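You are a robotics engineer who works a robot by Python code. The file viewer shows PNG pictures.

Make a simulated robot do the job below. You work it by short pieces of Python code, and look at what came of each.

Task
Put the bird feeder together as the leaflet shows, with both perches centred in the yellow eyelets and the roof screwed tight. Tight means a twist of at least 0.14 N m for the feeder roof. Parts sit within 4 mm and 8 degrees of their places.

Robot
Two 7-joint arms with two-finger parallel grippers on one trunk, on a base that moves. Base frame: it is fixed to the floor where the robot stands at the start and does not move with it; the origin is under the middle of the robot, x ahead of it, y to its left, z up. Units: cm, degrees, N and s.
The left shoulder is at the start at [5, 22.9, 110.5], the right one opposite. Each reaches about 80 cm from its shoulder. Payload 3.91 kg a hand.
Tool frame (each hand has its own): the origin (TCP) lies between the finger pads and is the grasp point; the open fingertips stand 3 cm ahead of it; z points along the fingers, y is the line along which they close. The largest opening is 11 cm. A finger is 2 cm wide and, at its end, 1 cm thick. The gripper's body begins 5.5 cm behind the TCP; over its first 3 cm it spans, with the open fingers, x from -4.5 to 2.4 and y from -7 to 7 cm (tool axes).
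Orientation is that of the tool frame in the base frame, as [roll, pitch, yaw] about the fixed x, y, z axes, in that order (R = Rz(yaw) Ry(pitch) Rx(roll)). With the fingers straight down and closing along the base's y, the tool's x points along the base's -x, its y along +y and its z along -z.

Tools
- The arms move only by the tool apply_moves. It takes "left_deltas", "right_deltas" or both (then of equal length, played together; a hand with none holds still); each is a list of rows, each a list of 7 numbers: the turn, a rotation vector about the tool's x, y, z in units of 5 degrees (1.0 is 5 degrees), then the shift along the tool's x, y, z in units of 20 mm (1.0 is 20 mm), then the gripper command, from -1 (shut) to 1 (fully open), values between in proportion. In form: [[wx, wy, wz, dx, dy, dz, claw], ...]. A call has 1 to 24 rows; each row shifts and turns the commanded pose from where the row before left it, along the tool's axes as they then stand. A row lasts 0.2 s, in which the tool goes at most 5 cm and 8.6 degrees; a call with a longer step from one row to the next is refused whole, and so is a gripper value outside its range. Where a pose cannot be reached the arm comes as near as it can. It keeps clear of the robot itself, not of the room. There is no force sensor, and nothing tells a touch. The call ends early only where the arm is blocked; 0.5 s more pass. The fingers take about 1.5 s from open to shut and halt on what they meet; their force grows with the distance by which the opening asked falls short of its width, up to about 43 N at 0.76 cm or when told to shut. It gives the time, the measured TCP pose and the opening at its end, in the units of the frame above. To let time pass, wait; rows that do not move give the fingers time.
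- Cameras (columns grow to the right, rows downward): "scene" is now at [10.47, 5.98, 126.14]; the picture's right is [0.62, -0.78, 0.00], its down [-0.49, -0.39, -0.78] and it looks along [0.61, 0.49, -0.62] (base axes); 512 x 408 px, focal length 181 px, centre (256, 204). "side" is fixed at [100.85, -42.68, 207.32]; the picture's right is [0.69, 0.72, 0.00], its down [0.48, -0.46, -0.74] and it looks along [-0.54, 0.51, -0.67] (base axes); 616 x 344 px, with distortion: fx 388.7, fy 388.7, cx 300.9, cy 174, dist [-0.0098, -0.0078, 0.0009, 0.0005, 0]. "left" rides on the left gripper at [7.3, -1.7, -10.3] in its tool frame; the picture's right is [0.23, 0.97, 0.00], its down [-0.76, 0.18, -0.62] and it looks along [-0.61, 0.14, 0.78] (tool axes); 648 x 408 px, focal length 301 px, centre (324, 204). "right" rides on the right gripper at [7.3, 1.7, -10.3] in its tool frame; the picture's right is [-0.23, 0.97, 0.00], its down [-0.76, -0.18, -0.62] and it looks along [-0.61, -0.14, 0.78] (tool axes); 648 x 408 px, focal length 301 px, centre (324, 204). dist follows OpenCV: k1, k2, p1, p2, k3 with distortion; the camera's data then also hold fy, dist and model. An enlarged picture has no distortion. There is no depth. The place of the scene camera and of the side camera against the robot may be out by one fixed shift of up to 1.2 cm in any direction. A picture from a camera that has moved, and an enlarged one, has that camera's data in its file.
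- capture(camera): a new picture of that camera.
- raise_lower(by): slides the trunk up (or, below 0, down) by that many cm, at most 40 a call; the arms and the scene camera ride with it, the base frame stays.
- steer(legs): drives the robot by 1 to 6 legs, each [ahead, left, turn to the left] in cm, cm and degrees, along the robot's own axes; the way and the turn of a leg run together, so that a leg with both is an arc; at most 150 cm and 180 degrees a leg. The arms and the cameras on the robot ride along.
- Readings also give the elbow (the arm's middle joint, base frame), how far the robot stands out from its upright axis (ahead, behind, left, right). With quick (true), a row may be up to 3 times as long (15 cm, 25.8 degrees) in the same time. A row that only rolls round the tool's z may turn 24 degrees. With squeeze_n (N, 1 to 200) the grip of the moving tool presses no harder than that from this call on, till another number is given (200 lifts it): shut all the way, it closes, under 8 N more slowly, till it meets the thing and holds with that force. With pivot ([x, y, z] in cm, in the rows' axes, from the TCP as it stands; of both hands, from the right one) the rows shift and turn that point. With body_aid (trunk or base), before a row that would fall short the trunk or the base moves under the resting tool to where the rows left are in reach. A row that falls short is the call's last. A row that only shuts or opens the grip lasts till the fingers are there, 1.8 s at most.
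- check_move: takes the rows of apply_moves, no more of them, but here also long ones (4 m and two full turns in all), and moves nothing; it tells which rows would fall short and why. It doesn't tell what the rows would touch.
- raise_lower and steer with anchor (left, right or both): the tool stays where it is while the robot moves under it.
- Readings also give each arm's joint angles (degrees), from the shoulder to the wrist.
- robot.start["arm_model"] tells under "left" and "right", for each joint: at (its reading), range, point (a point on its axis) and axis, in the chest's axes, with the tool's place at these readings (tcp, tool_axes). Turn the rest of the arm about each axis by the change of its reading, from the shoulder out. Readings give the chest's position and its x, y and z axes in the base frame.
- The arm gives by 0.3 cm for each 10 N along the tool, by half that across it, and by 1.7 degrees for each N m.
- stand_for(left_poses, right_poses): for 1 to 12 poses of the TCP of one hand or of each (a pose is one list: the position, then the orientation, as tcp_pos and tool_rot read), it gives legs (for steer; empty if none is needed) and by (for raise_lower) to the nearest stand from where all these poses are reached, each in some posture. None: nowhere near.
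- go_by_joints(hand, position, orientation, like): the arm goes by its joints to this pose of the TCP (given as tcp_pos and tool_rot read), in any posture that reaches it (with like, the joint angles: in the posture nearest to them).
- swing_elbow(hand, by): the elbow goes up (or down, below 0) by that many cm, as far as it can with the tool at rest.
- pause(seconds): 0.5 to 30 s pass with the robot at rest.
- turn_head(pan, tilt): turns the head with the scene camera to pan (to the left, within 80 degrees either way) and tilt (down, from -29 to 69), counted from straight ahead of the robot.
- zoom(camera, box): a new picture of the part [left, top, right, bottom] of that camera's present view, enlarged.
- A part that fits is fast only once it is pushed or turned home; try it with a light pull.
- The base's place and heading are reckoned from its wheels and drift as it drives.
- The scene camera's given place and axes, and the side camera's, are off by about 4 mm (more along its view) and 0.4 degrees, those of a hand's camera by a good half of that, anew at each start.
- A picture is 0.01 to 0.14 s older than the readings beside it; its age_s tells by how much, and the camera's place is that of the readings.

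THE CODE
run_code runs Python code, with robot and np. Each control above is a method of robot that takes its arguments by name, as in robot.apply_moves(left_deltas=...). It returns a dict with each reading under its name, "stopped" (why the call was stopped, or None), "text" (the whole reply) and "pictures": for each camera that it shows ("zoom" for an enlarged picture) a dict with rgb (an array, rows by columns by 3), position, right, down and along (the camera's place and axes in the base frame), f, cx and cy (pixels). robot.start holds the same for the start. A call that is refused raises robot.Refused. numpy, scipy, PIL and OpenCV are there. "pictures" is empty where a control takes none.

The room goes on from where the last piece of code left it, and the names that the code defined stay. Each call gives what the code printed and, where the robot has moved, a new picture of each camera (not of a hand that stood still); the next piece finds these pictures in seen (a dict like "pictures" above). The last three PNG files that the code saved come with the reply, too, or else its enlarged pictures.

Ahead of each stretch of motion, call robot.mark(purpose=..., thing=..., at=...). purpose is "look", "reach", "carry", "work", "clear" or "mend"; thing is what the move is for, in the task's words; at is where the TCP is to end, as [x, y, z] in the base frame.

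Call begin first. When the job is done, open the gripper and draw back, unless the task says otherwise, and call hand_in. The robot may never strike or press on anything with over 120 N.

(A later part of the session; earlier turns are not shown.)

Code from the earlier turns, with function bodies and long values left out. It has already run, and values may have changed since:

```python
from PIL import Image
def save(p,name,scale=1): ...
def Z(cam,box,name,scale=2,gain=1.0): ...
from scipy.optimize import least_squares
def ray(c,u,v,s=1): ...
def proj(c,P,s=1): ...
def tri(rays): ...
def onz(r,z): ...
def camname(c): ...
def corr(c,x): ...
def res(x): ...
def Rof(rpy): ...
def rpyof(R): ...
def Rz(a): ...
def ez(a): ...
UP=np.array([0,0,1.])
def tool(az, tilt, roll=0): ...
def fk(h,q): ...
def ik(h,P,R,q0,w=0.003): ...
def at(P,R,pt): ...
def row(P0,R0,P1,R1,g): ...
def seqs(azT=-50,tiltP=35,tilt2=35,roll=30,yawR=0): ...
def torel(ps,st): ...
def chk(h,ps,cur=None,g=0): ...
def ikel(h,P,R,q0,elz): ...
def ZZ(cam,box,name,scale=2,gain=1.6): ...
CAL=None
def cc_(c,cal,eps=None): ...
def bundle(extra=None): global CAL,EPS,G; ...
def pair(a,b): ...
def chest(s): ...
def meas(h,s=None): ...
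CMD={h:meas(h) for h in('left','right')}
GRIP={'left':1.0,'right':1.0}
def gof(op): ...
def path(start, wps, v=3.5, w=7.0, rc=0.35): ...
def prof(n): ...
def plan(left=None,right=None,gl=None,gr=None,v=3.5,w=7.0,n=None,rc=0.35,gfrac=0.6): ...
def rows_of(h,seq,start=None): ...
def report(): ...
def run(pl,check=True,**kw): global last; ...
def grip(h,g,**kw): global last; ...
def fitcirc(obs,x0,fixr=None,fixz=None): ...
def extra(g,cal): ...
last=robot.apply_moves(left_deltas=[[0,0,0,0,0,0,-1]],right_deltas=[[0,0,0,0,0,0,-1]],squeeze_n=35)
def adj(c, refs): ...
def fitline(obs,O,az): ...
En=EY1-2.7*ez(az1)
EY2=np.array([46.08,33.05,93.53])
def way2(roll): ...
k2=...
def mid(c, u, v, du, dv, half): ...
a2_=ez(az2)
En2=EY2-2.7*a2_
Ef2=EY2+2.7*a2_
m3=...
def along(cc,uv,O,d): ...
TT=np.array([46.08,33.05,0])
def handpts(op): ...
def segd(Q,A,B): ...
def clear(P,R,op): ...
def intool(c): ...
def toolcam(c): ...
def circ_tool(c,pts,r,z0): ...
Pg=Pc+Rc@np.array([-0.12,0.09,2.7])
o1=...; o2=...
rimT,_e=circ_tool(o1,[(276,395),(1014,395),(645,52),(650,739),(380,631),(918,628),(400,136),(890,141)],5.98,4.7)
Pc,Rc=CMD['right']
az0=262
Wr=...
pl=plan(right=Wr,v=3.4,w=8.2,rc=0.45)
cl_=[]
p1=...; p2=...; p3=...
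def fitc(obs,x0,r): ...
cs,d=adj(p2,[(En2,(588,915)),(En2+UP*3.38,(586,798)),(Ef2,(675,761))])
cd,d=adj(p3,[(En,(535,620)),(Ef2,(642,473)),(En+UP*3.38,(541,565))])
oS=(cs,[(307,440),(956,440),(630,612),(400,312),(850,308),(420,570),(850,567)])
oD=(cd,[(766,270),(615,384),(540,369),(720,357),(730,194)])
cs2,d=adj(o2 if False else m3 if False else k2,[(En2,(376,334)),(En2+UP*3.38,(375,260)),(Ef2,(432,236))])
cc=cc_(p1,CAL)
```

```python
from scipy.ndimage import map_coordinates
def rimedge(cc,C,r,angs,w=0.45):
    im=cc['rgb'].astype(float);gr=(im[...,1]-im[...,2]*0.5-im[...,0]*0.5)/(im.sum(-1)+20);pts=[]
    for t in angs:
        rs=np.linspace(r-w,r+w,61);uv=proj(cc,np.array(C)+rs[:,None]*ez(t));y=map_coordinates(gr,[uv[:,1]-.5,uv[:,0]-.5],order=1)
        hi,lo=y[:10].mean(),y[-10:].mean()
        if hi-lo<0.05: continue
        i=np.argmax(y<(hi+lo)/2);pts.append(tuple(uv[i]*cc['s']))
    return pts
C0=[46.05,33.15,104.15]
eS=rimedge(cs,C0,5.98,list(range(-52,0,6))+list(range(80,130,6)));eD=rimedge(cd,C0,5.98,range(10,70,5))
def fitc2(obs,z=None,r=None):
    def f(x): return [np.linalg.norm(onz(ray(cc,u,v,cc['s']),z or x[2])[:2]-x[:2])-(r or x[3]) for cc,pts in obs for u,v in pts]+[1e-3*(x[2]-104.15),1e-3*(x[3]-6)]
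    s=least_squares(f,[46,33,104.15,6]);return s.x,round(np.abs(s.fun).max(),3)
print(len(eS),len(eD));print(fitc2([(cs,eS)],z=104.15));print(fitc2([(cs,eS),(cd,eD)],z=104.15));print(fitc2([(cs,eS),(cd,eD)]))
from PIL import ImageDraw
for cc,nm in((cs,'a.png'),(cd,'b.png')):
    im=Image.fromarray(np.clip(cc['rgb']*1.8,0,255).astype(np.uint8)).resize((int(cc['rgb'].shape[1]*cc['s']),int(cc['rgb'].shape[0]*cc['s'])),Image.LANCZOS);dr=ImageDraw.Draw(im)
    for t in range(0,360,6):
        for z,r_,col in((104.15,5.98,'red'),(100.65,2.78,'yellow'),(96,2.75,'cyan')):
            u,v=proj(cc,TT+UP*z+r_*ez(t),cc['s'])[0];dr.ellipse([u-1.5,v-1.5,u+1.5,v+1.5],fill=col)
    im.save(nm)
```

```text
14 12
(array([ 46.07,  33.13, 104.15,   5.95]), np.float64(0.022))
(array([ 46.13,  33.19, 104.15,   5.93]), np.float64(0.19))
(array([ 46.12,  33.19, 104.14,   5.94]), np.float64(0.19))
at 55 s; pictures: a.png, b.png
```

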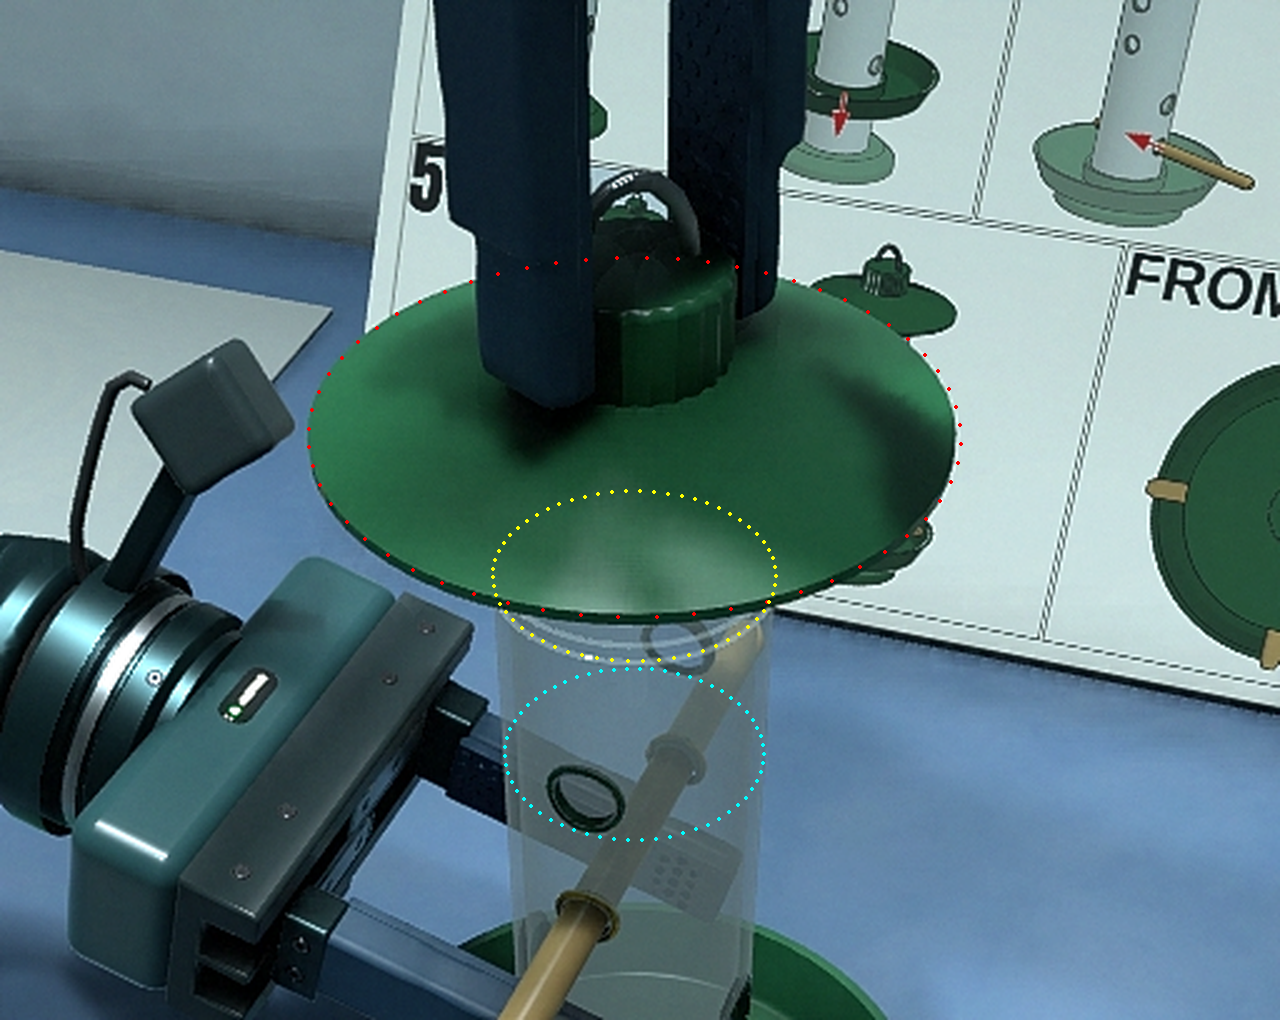

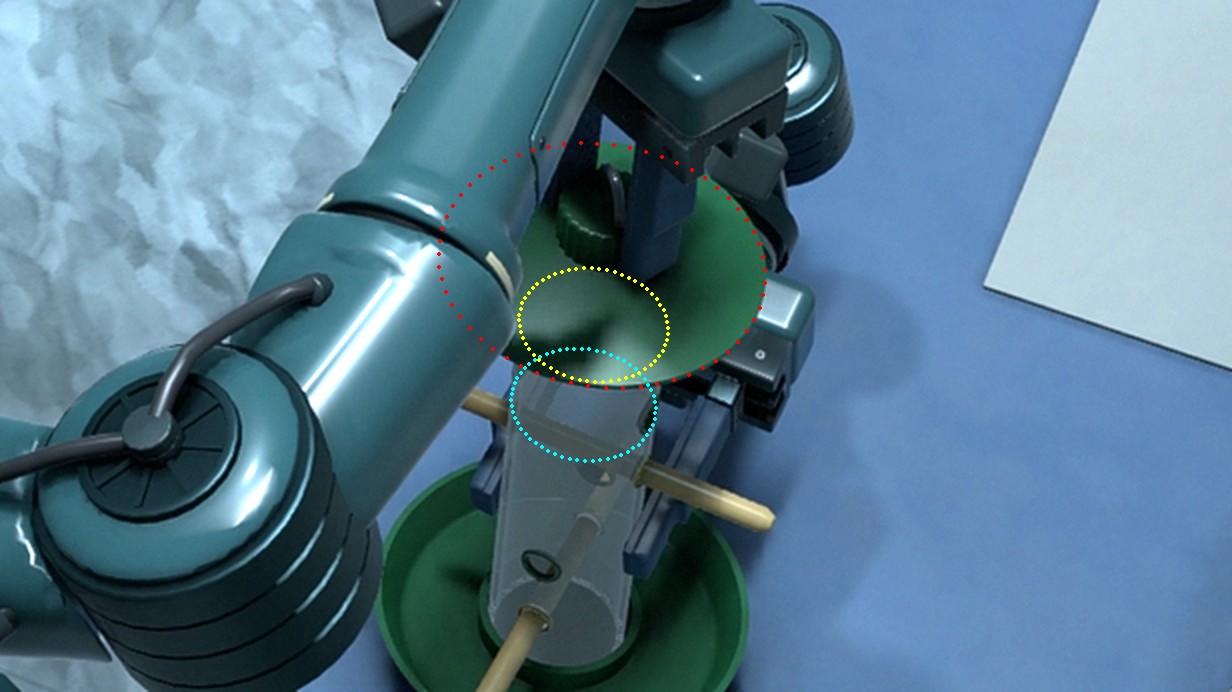

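```python
def roofstate(name='a.png',zg=None,box=[205,130,310,220]):
    c=ZZ('scene',box,name,2.5,1.8);cs,d=adj(c,[]) if False else (cc_(c,CAL),0)
    # tie the picture to the upper yellow eyelet by its colour
    im=c['rgb'].astype(float);uv=proj(cs,En2)[0];u0,v0=int(uv[0]),int(uv[1])
    zg=zg or last['right_tcp_pos'][2]-4.71
    e=rimedge(cs,[46.08,33.05,zg],5.98,list(range(-52,0,6))+list(range(84,130,6))+list(range(196,246,6)),w=0.6)
    n=ez(38.6+90)
    s=least_squares(lambda x:[np.linalg.norm(onz(ray(cs,u,v,2.5),x[1])[:2]-(TT+n*x[0])[:2])-x[2] for u,v in e],[0,zg,6],loss='soft_l1',f_scale=.03)
    print('roof lateral %.2f z %.2f r %.2f n=%d'%(*s.x,len(e)),'cmd z %.2f'%CMD['right'][0][2],'cam z %.2f'%c['position'][2]);return c
roofstate()
Pc,Rc=CMD['right'];off=np.array([0,-0.07,0])
run({'right':[(Pc+off-UP*s,Rc,-1) for s in(0.35,0.75,1.05,1.3,1.5,1.65)]})
q1_=roofstate('b.png')
```

```text
a.png (408, 512, 3) 819.6 249.2 335.5
roof lateral 0.11 z 104.07 r 6.05 n=22 cmd z 108.70 cam z 125.06
left [45.59 34.62 90.05] [-179.5, -75.1, -73.7] open 5.49 err [-0.04 -0.1   0.08] [-0.06 -0.15 -0.02] q [52.2, 26.0, -55.3, 74.8, 127.1, -76.5, 98.1] el [10.31, 50.04, 94.04]
right [ 46.03  33.13 107.14] [-179.7, -0.1, -98.0] open 3.44 err [-0.05  0.15  0.09] [-0.14 -0.28  0.  ] q [107.3, 11.7, -84.6, 80.1, -74.8, 101.5, -152.9] el [53.81, 4.74, 119.63]
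t 56.3 chest [10.03, 4.8, 110.41] stopped None
b.png (408, 512, 3) 819.6 249.2 335.5
roof lateral 0.04 z 102.42 r 6.07 n=24 cmd z 107.05 cam z 125.06
at 56 s; pictures: scene, right, side, a.png, b.png
```

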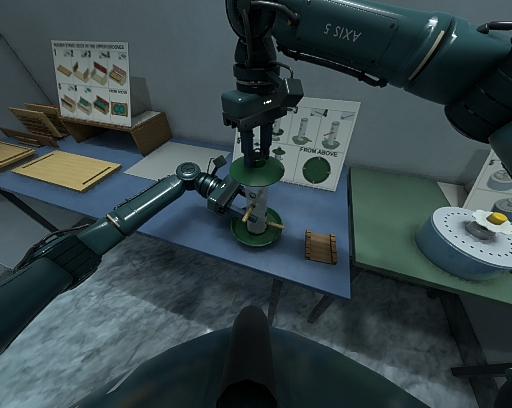

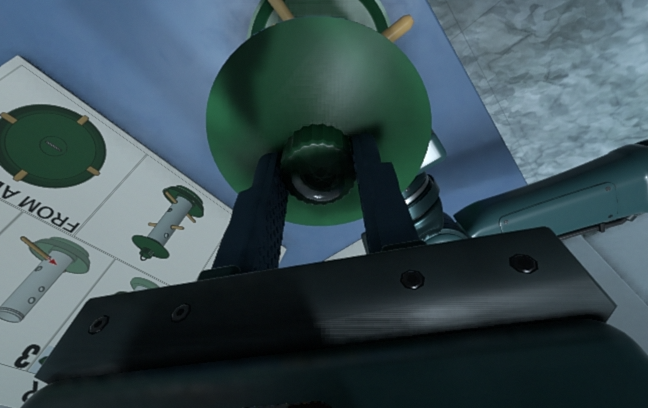

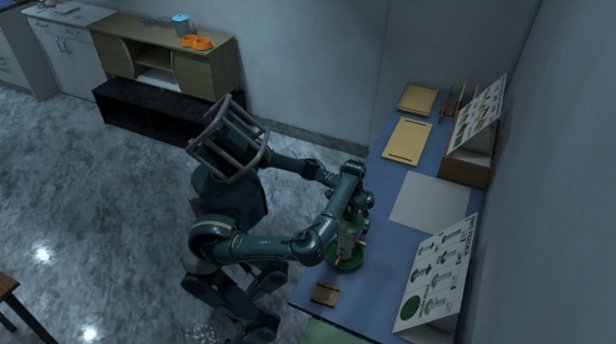

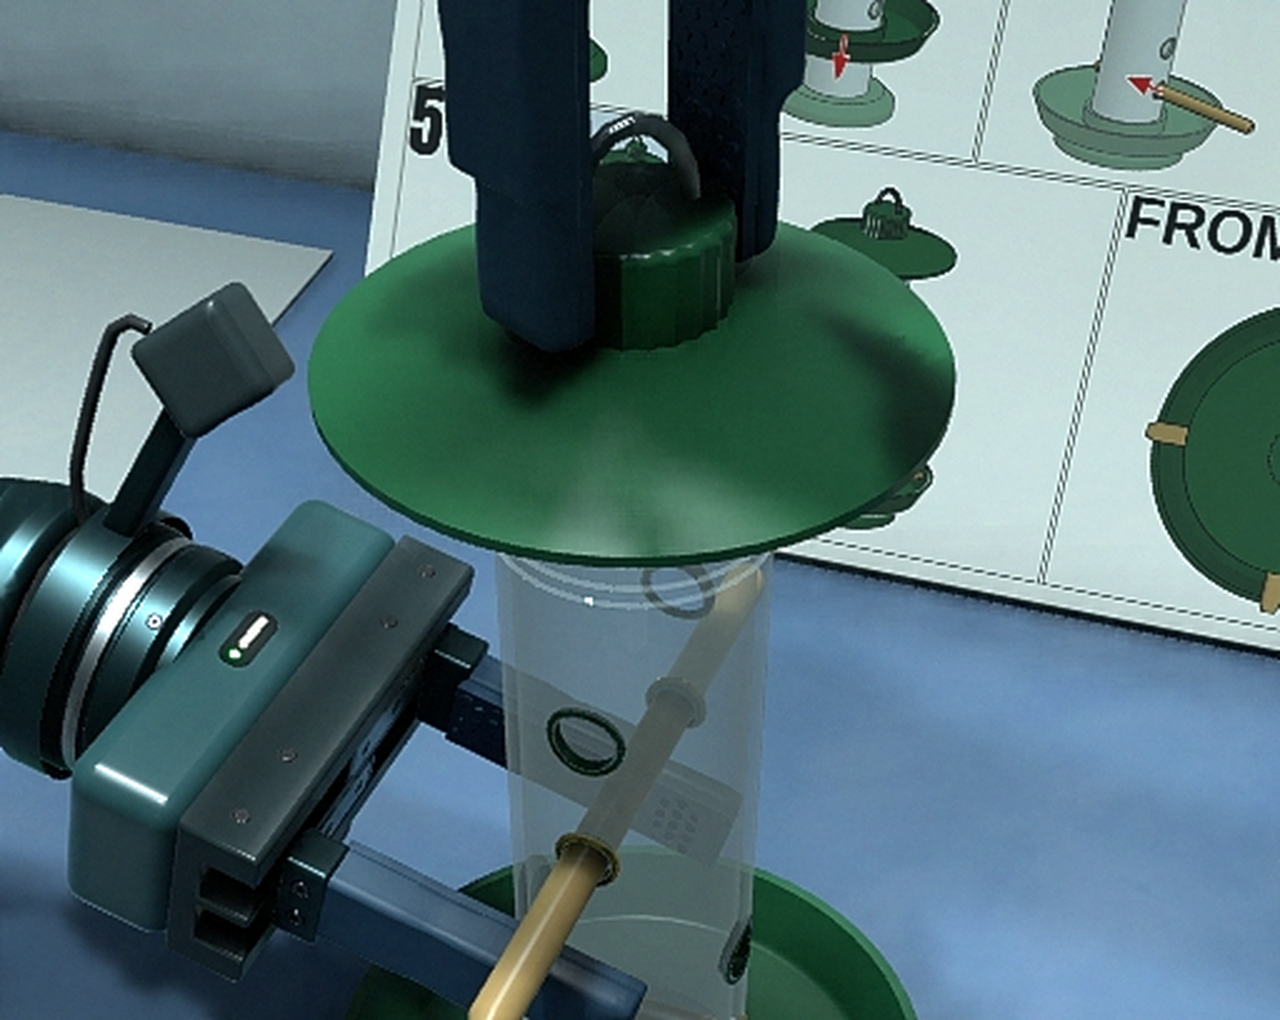

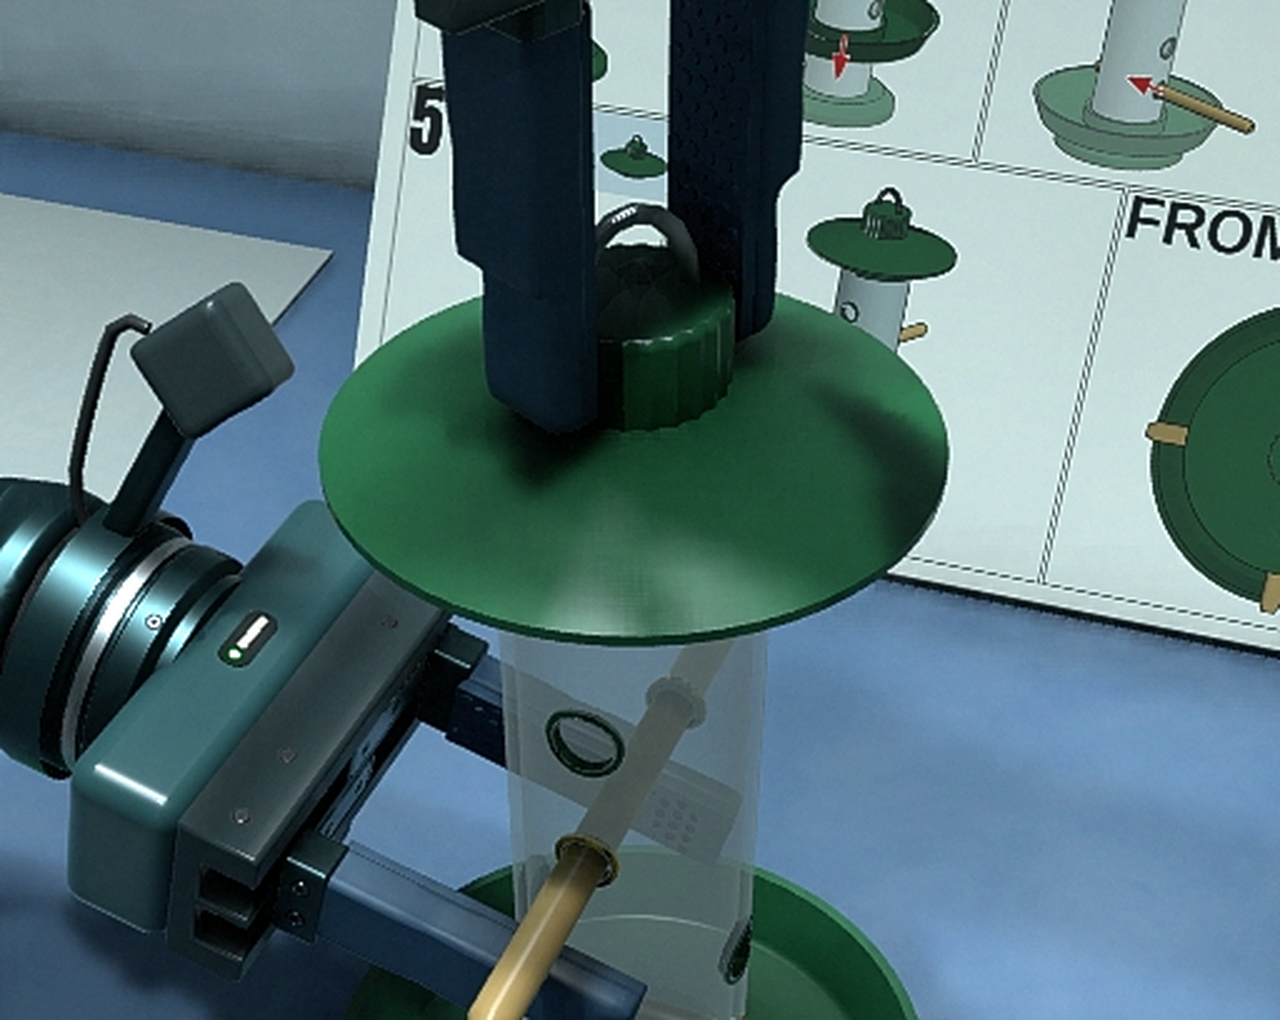

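```python
Pc,Rc=CMD['right']
run({'right':[(Pc-UP*s,Rc,-1) for s in(0.2,0.35)]})
q1_=roofstate('b.png')
```

```text
left [45.61 34.63 90.05] [-179.8, -75.1, -73.5] open 5.49 err [-0.02 -0.09  0.08] [-0.08 -0.08 -0.11] q [52.2, 26.0, -55.3, 74.6, 127.2, -76.6, 98.1] el [10.31, 50.04, 94.04]
right [ 46.06  33.13 107.13] [-179.7, 0.0, -98.0] open 3.44 err [-0.02  0.15  0.43] [-0.04 -0.3   0.  ] q [107.2, 11.8, -84.6, 80.1, -74.8, 101.4, -152.9] el [53.81, 4.74, 119.63]
t 56.7 chest [10.01, 4.78, 110.42] stopped None
b.png (408, 512, 3) 819.6 249.2 335.5
roof lateral 0.03 z 102.43 r 6.06 n=24 cmd z 106.70 cam z 125.08
at 57 s; pictures: scene, side, b.png
```

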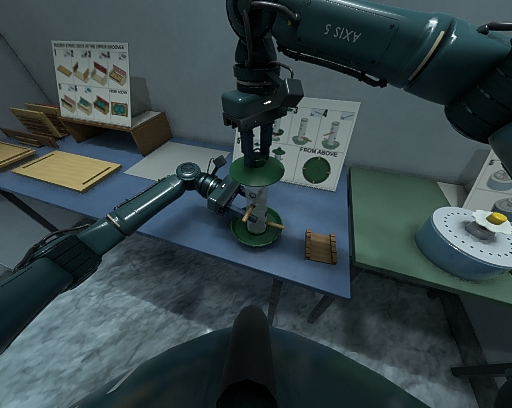

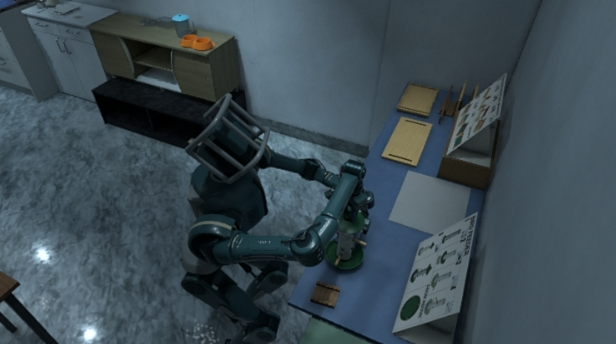

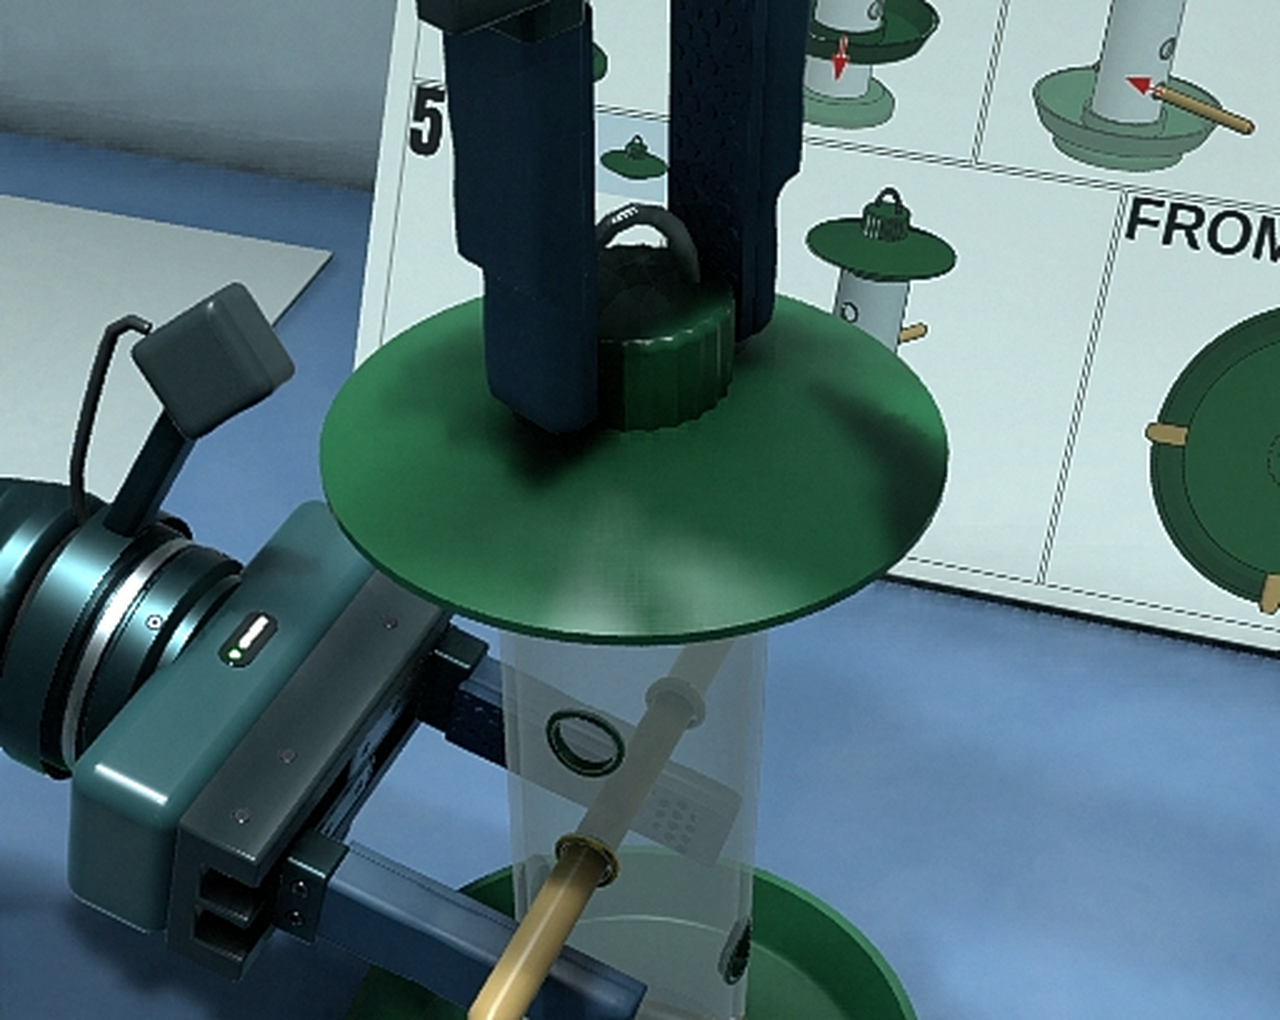

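```python
import cv2
def lref():
    return robot.zoom(camera='left',box=[0,0,648,408])['pictures']['zoom']
L0=lref()
def leftshift():
    c=lref();out=[]
    g=lambda c:cv2.cvtColor(np.asarray(c['rgb']).astype(np.uint8),cv2.COLOR_RGB2GRAY).astype(np.float32)
    for nm,(x0,y0,x1,y1) in{'table edge':(10,0,100,60),'floor':(480,170,560,240),'door':(500,10,640,110),'perch':(90,25,180,80)}.items():
        A,B=g(L0)[y0:y1,x0:x1],g(c)[y0:y1,x0:x1]
        try:
            _,M=cv2.findTransformECC(A,B,np.eye(2,3,dtype=np.float32),cv2.MOTION_TRANSLATION,(3,100,1e-5),None,3);out.append((nm,round(float(M[0,2]),2),round(float(M[1,2]),2)))
        except Exception as e: out.append((nm,None))
    print(out)
turned=0
def twist(steps,dz=0,**kw):
    global turned
    P,R=CMD['right'];seq=[]
    for i,s in enumerate(steps):
        R=Rz(-s)@R
        if i==0: P=P-UP*dz
        seq.append((P,R,GRIP['right']))
    ok=run({'right':seq},**kw);turned+=sum(steps) if ok else 0;print('turned',turned);return ok
robot.mark(purpose='work',thing='feeder roof',at=[46.08,33.0,106.5])
twist([8,14,18,18,18,18,16,10],dz=0,squeeze_n=12)
q1_=roofstate('b.png');leftshift()
p1=ZZ('right',[130,0,510,250],'a.png',2,2.2)
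```

```text
left [45.6  34.62 90.04] [-179.8, -75.1, -73.4] open 5.49 err [-0.03 -0.1   0.07] [-0.08 -0.08 -0.01] q [52.1, 25.9, -55.4, 74.6, 127.1, -76.5, 98.0] el [10.33, 49.67, 93.96]
right [ 46.01  33.02 107.01] [180.0, 0.1, 142.0] open 3.43 err [-0.07  0.04  0.31] [-0.06 -0.08  0.  ] q [115.3, 11.7, -96.2, 80.3, -65.7, 93.4, -35.7] el [52.58, 3.71, 123.49]
t 58.7 chest [9.98, 4.75, 110.54] stopped None
turned 120
b.png (408, 512, 3) 819.6 249.2 335.5
roof lateral 0.04 z 102.30 r 6.06 n=23 cmd z 106.70 cam z 125.18
[('table edge', -0.0, -0.16), ('floor', 0.01, 0.0), ('door', 0.09, 0.07), ('perch', 0.09, -0.06)]
a.png (408, 648, 3) 491.4 330.5 332.9
at 59 s; pictures: scene, right, side, b.png, a.png
```

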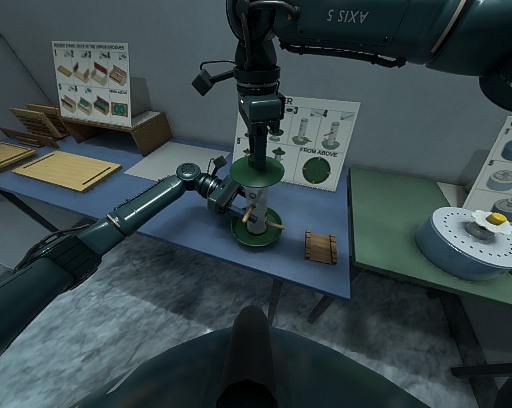

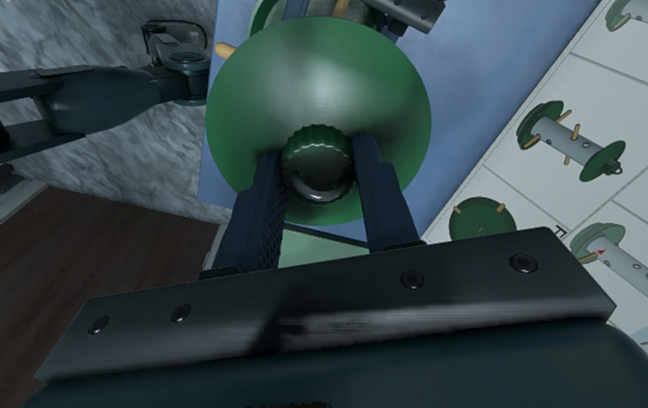

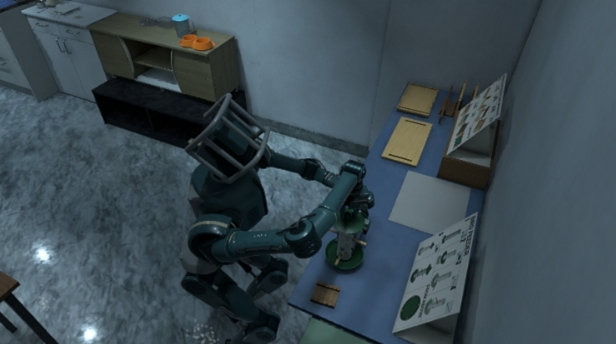

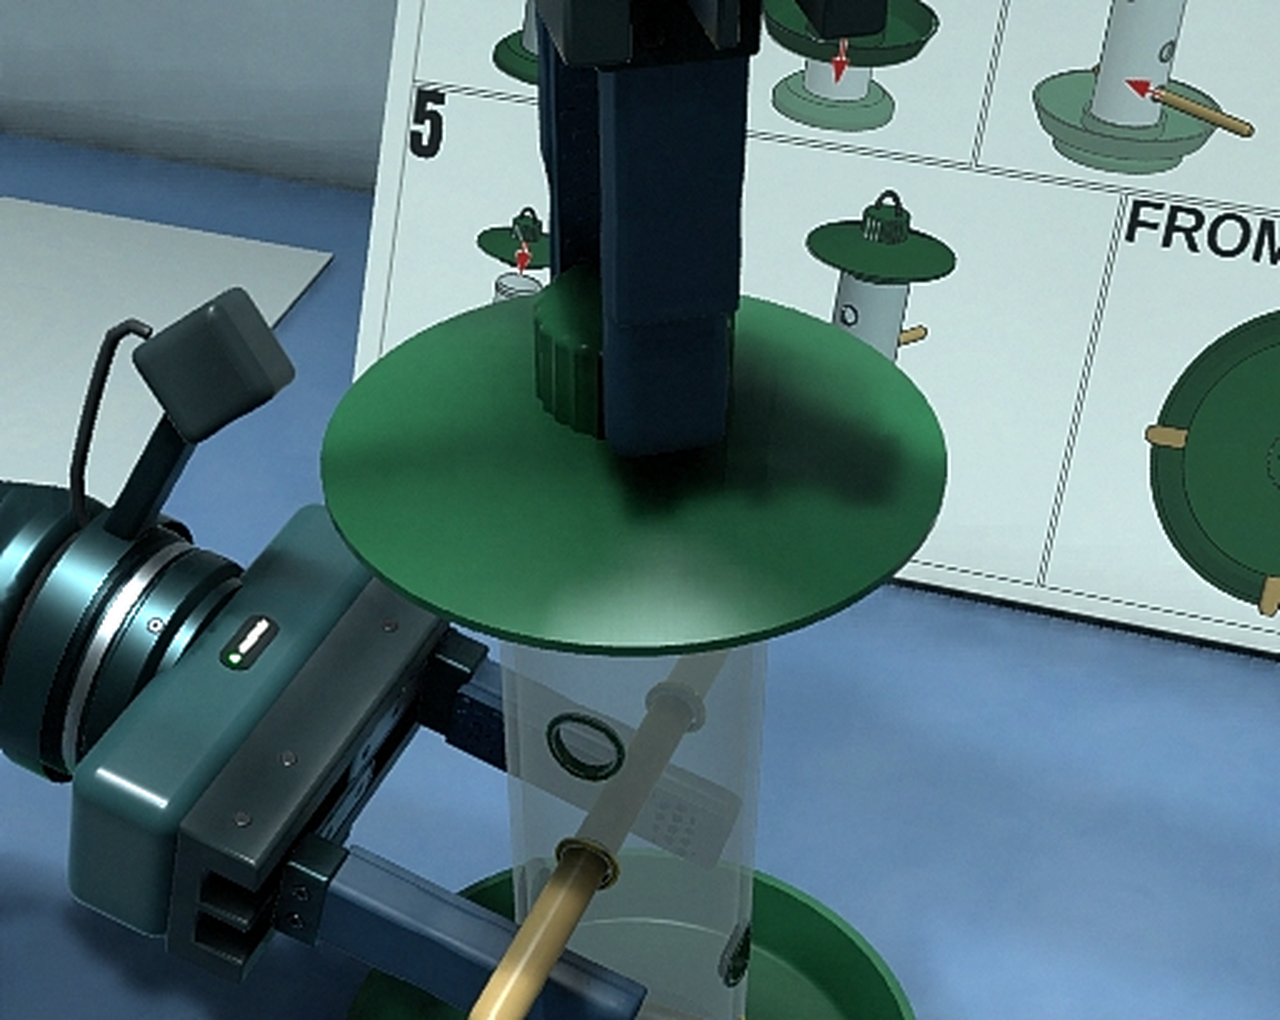

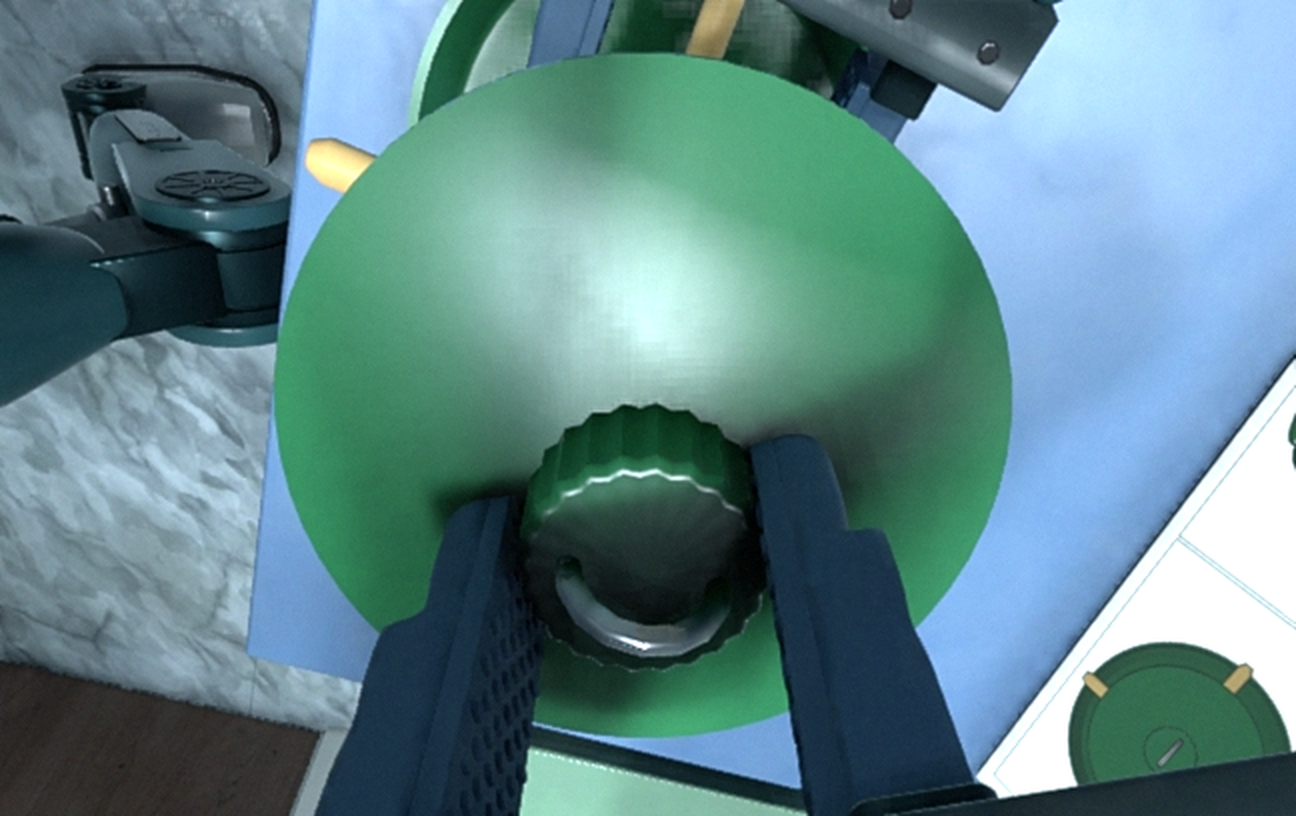

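```python
twist([8,14,18,18,18,14,10],dz=0.06)
q1_=roofstate('b.png');leftshift()
p1=ZZ('right',[130,0,510,250],'a.png',2,2.2)
```

```text
left [45.6  34.63 90.04] [-180.0, -75.1, -73.4] open 5.49 err [-0.03 -0.09  0.07] [-0.1  -0.03 -0.2 ] q [52.2, 25.9, -55.4, 74.6, 127.2, -76.6, 98.1] el [10.47, 49.74, 93.57]
right [ 46.12  33.2  106.92] [-180.0, -0.2, 41.8] open 3.43 err [0.04 0.22 0.28] [ 0.13 -0.15 -0.2 ] q [124.5, 9.7, -109.4, 80.4, -54.5, 84.9, 59.7] el [50.43, 3.46, 127.21]
t 60.5 chest [10.01, 4.79, 110.4] stopped None
turned 220
b.png (408, 512, 3) 819.6 249.2 335.5
roof lateral 0.04 z 102.19 r 6.05 n=25 cmd z 106.64 cam z 125.11
[('table edge', -0.23, -0.42), ('floor', -0.31, 0.13), ('door', -0.29, 0.32), ('perch', 0.26, -0.18)]
a.png (408, 648, 3) 491.4 330.5 332.9
at 60 s; pictures: scene, right, side, b.png, a.png
```

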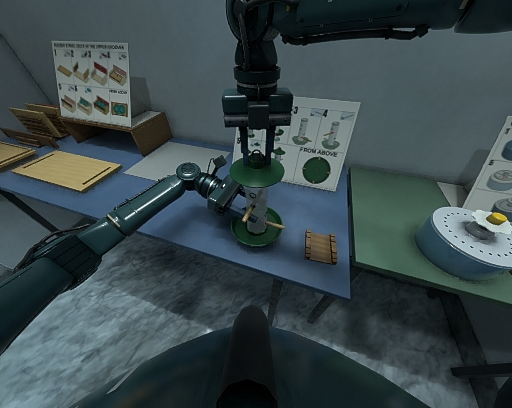

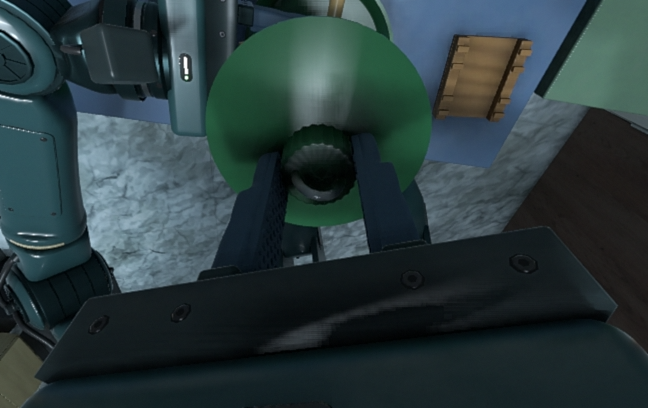

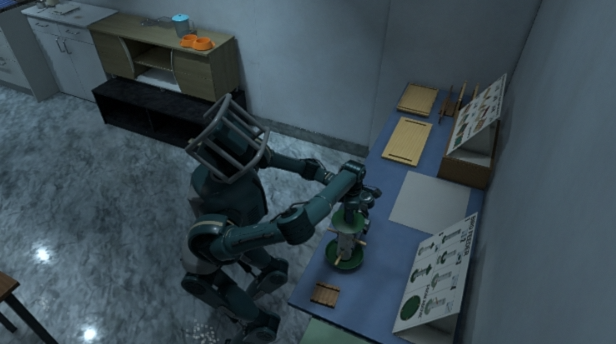

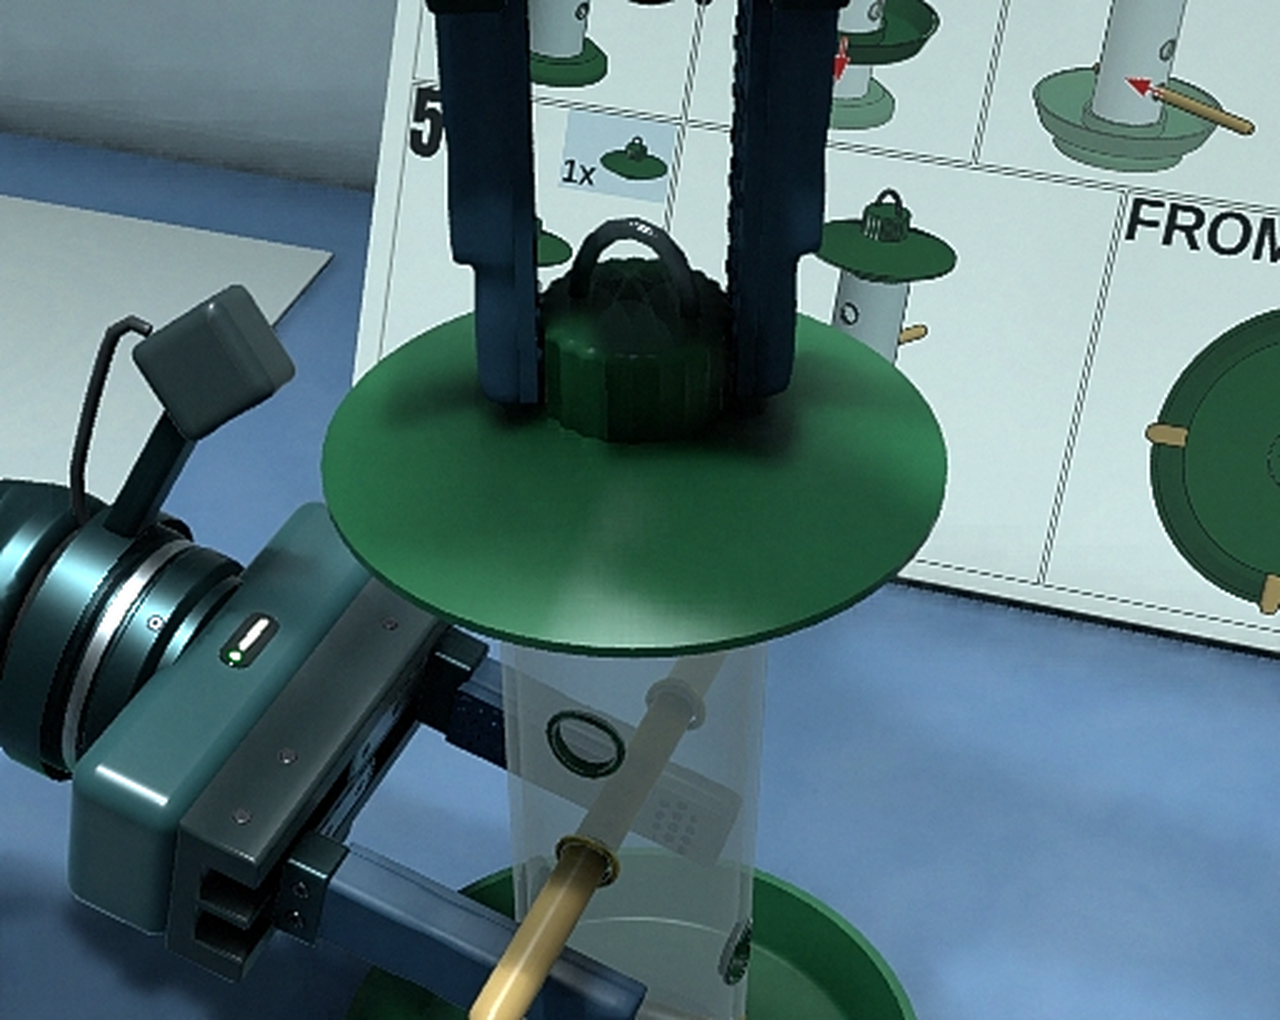

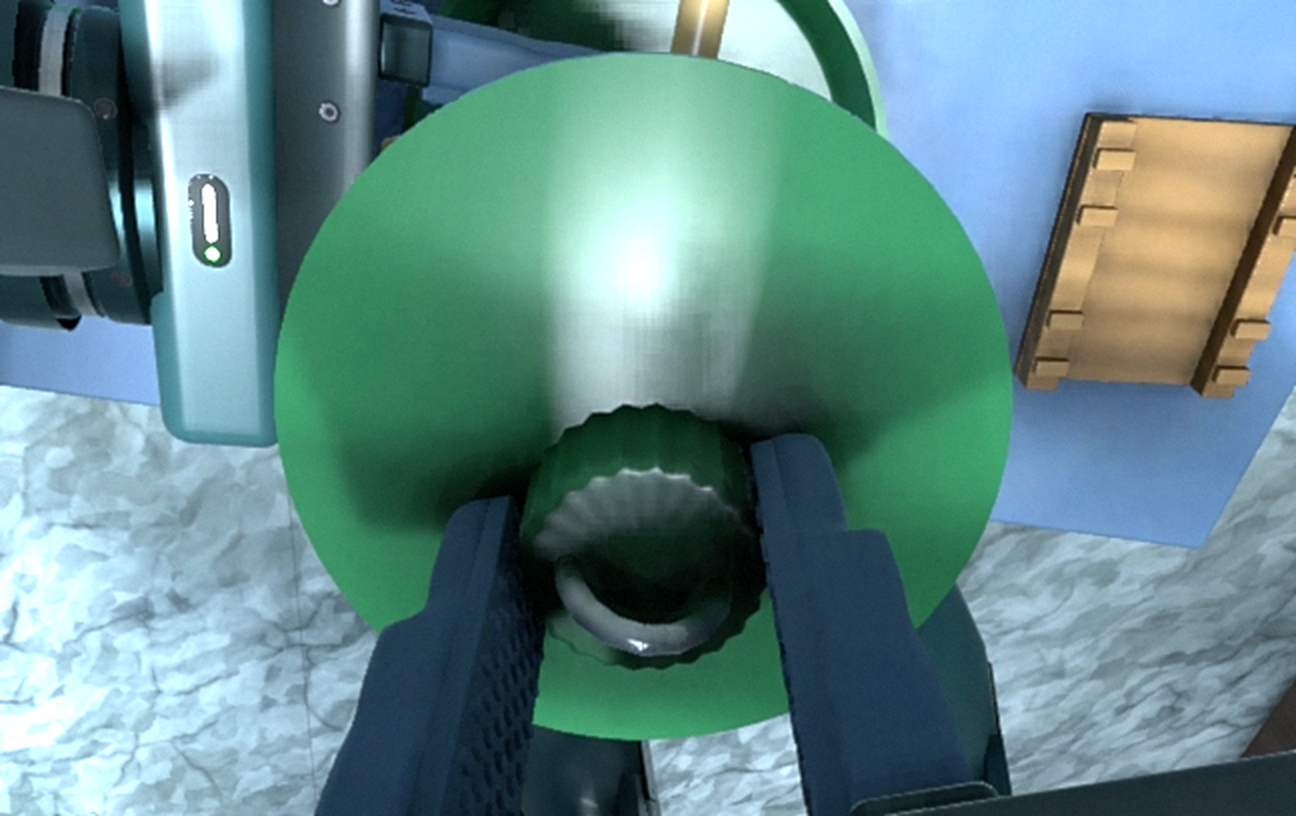

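```python
twist([8,14,18,18,18,14,10],dz=0.08)
q1_=roofstate('b.png');leftshift()
p1=ZZ('right',[130,0,510,250],'a.png',2,2.2)
```

```text
left [45.59 34.61 90.05] [-179.8, -75.0, -73.6] open 5.49 err [-0.04 -0.11  0.08] [ 0.01 -0.05 -0.21] q [52.1, 25.9, -55.4, 74.6, 127.1, -76.6, 98.0] el [10.57, 49.76, 93.97]
right [ 46.1   33.13 106.88] [-180.0, 0.1, -58.0] open 3.43 err [0.02 0.15 0.32] [0.08 0.05 0.  ] q [135.5, 4.0, -126.0, 80.6, -38.0, 75.4, 150.6] el [46.37, 3.55, 131.99]
t 62.2 chest [10.02, 4.79, 110.42] stopped None
turned 320
b.png (408, 512, 3) 819.6 249.2 335.5
roof lateral 0.04 z 102.08 r 6.06 n=25 cmd z 106.56 cam z 125.14
[('table edge', -0.37, 0.01), ('floor', -0.08, -0.28), ('door', -0.15, -0.28), ('perch', -0.09, -0.05)]
a.png (408, 648, 3) 491.4 330.5 332.9
at 62 s; pictures: scene, right, side, b.png, a.png
```

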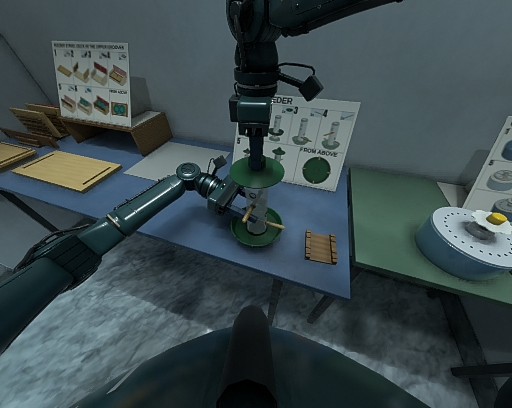

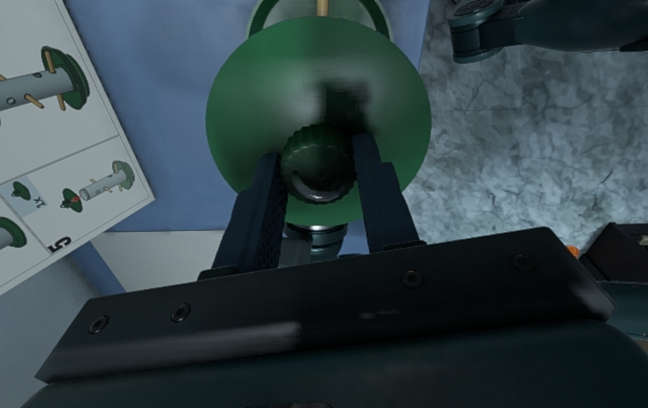

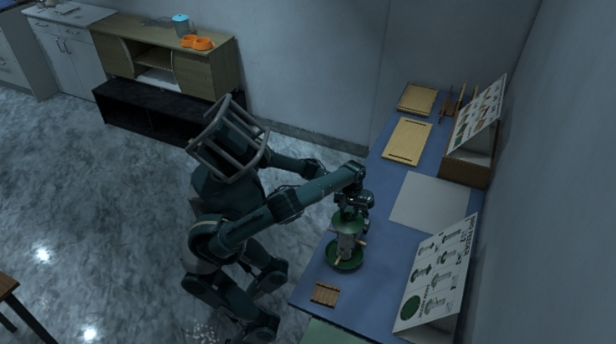

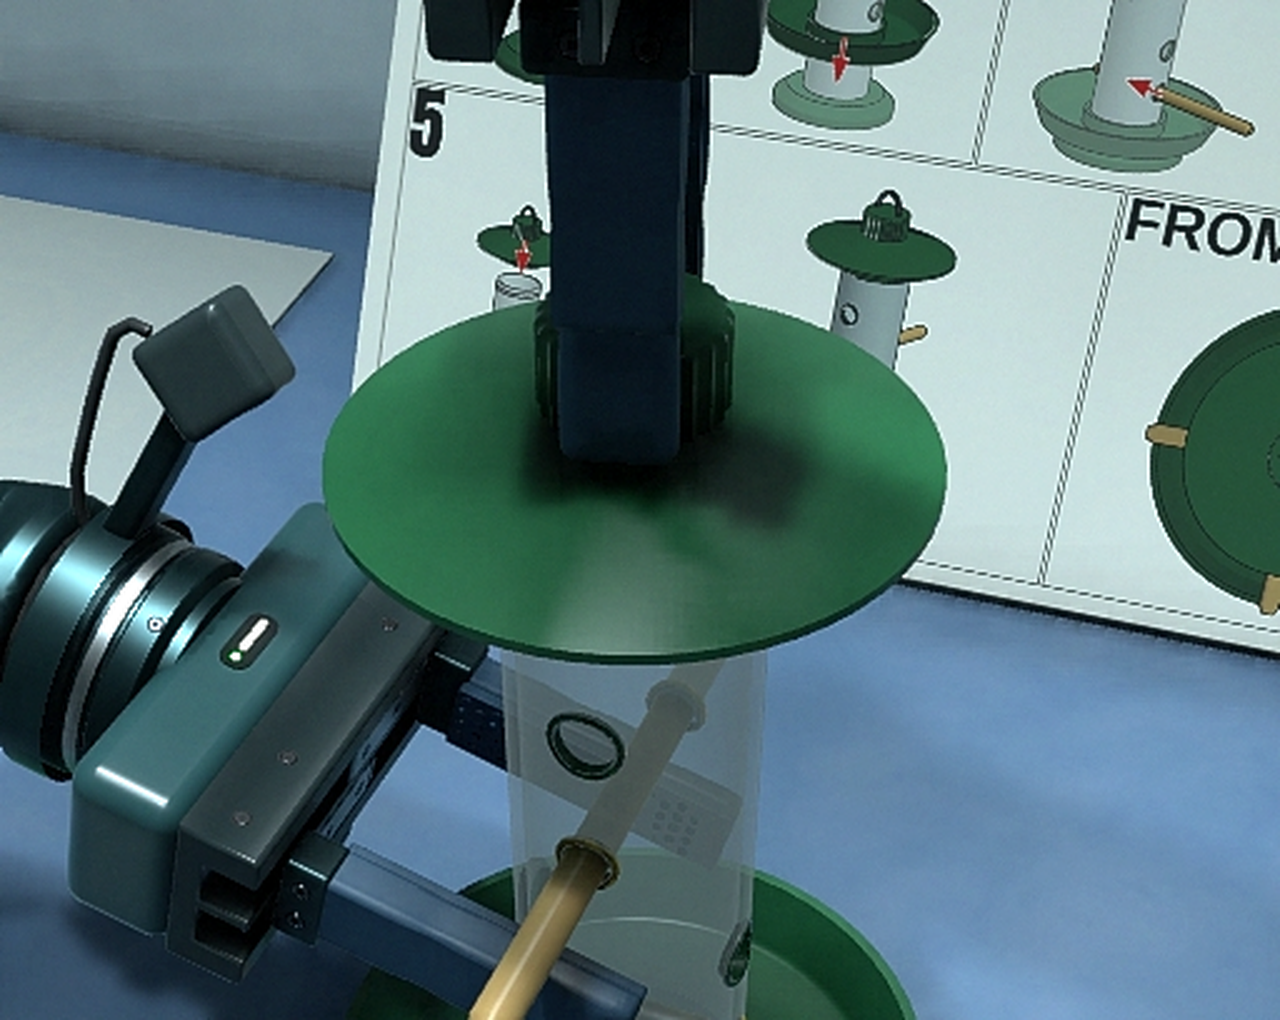

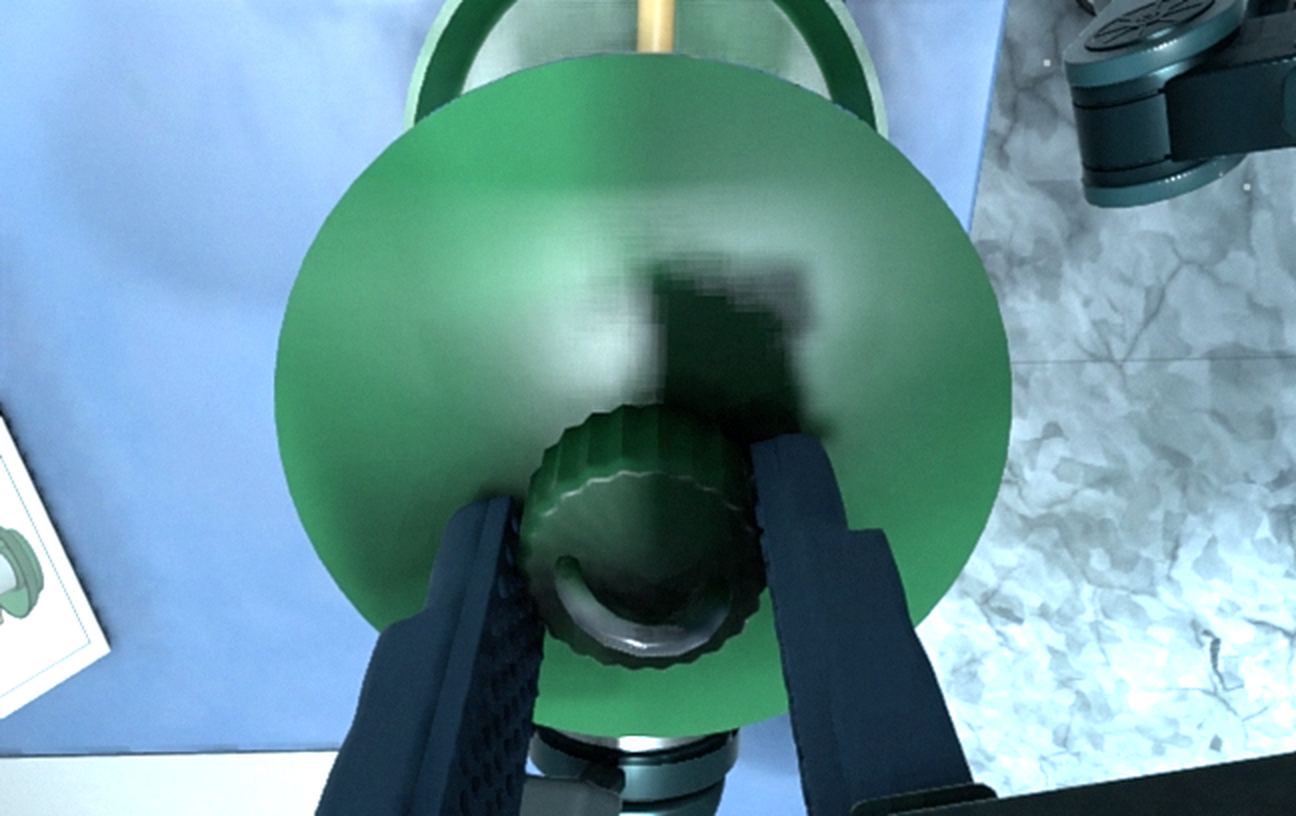

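```python
P,R=CMD['right'];P=P+UP*0.12;g=gof(4.7)
seq=[(P,R,g)]
pl={'right':seq};run(pl)
seq=[]
if last['right_opening']<4.3: grip('right',g)
for s in[12,20,23.5,23.5,23.5,23.5,23.5,23.5,23.5,23.5,23.5,23.5,22,14,7]:
    R=Rz(s)@R;seq.append((P,R,g))
if run({'right':seq}):
    p1=ZZ('right',[130,0,510,250],'a.png',2,2.2)
    q1_=roofstate('b.png')
```

```text
left [45.6  34.62 90.04] [180.0, -75.1, -73.3] open 5.49 err [-0.03 -0.1   0.07] [-0.1  -0.03 -0.1 ] q [52.1, 25.9, -55.4, 74.6, 127.1, -76.6, 98.1] el [10.57, 49.76, 93.97]
right [ 46.05  32.98 106.71] [179.9, 0.0, -58.1] open 4.63 err [-0.03  0.    0.03] [-0.05  0.08 -0.1 ] q [135.5, 3.9, -126.0, 80.7, -38.0, 75.3, 150.7] el [46.0, 3.63, 131.55]
t 62.9 chest [10.02, 4.79, 110.42] stopped None
left [45.6  34.63 90.04] [180.0, -75.1, -73.3] open 5.49 err [-0.03 -0.09  0.07] [-0.1  -0.03 -0.1 ] q [52.0, 25.9, -55.4, 74.4, 127.1, -76.6, 97.9] el [10.44, 49.7, 94.07]
right [ 45.98  33.07 106.79] [-179.9, 0.0, -108.1] open 4.63 err [-0.1   0.09  0.11] [-0.03 -0.1  -0.1 ] q [107.3, 12.0, -86.0, 80.8, -74.4, 100.1, -142.8] el [54.18, 4.67, 120.16]
t 66.4 chest [10.02, 4.85, 110.72] stopped None
a.png (408, 648, 3) 491.4 330.5 332.9
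b.png (408, 512, 3) 819.6 249.2 335.5
roof lateral 0.03 z 102.08 r 6.05 n=25 cmd z 106.68 cam z 125.30
at 66 s; pictures: scene, right, side, a.png, b.png
```

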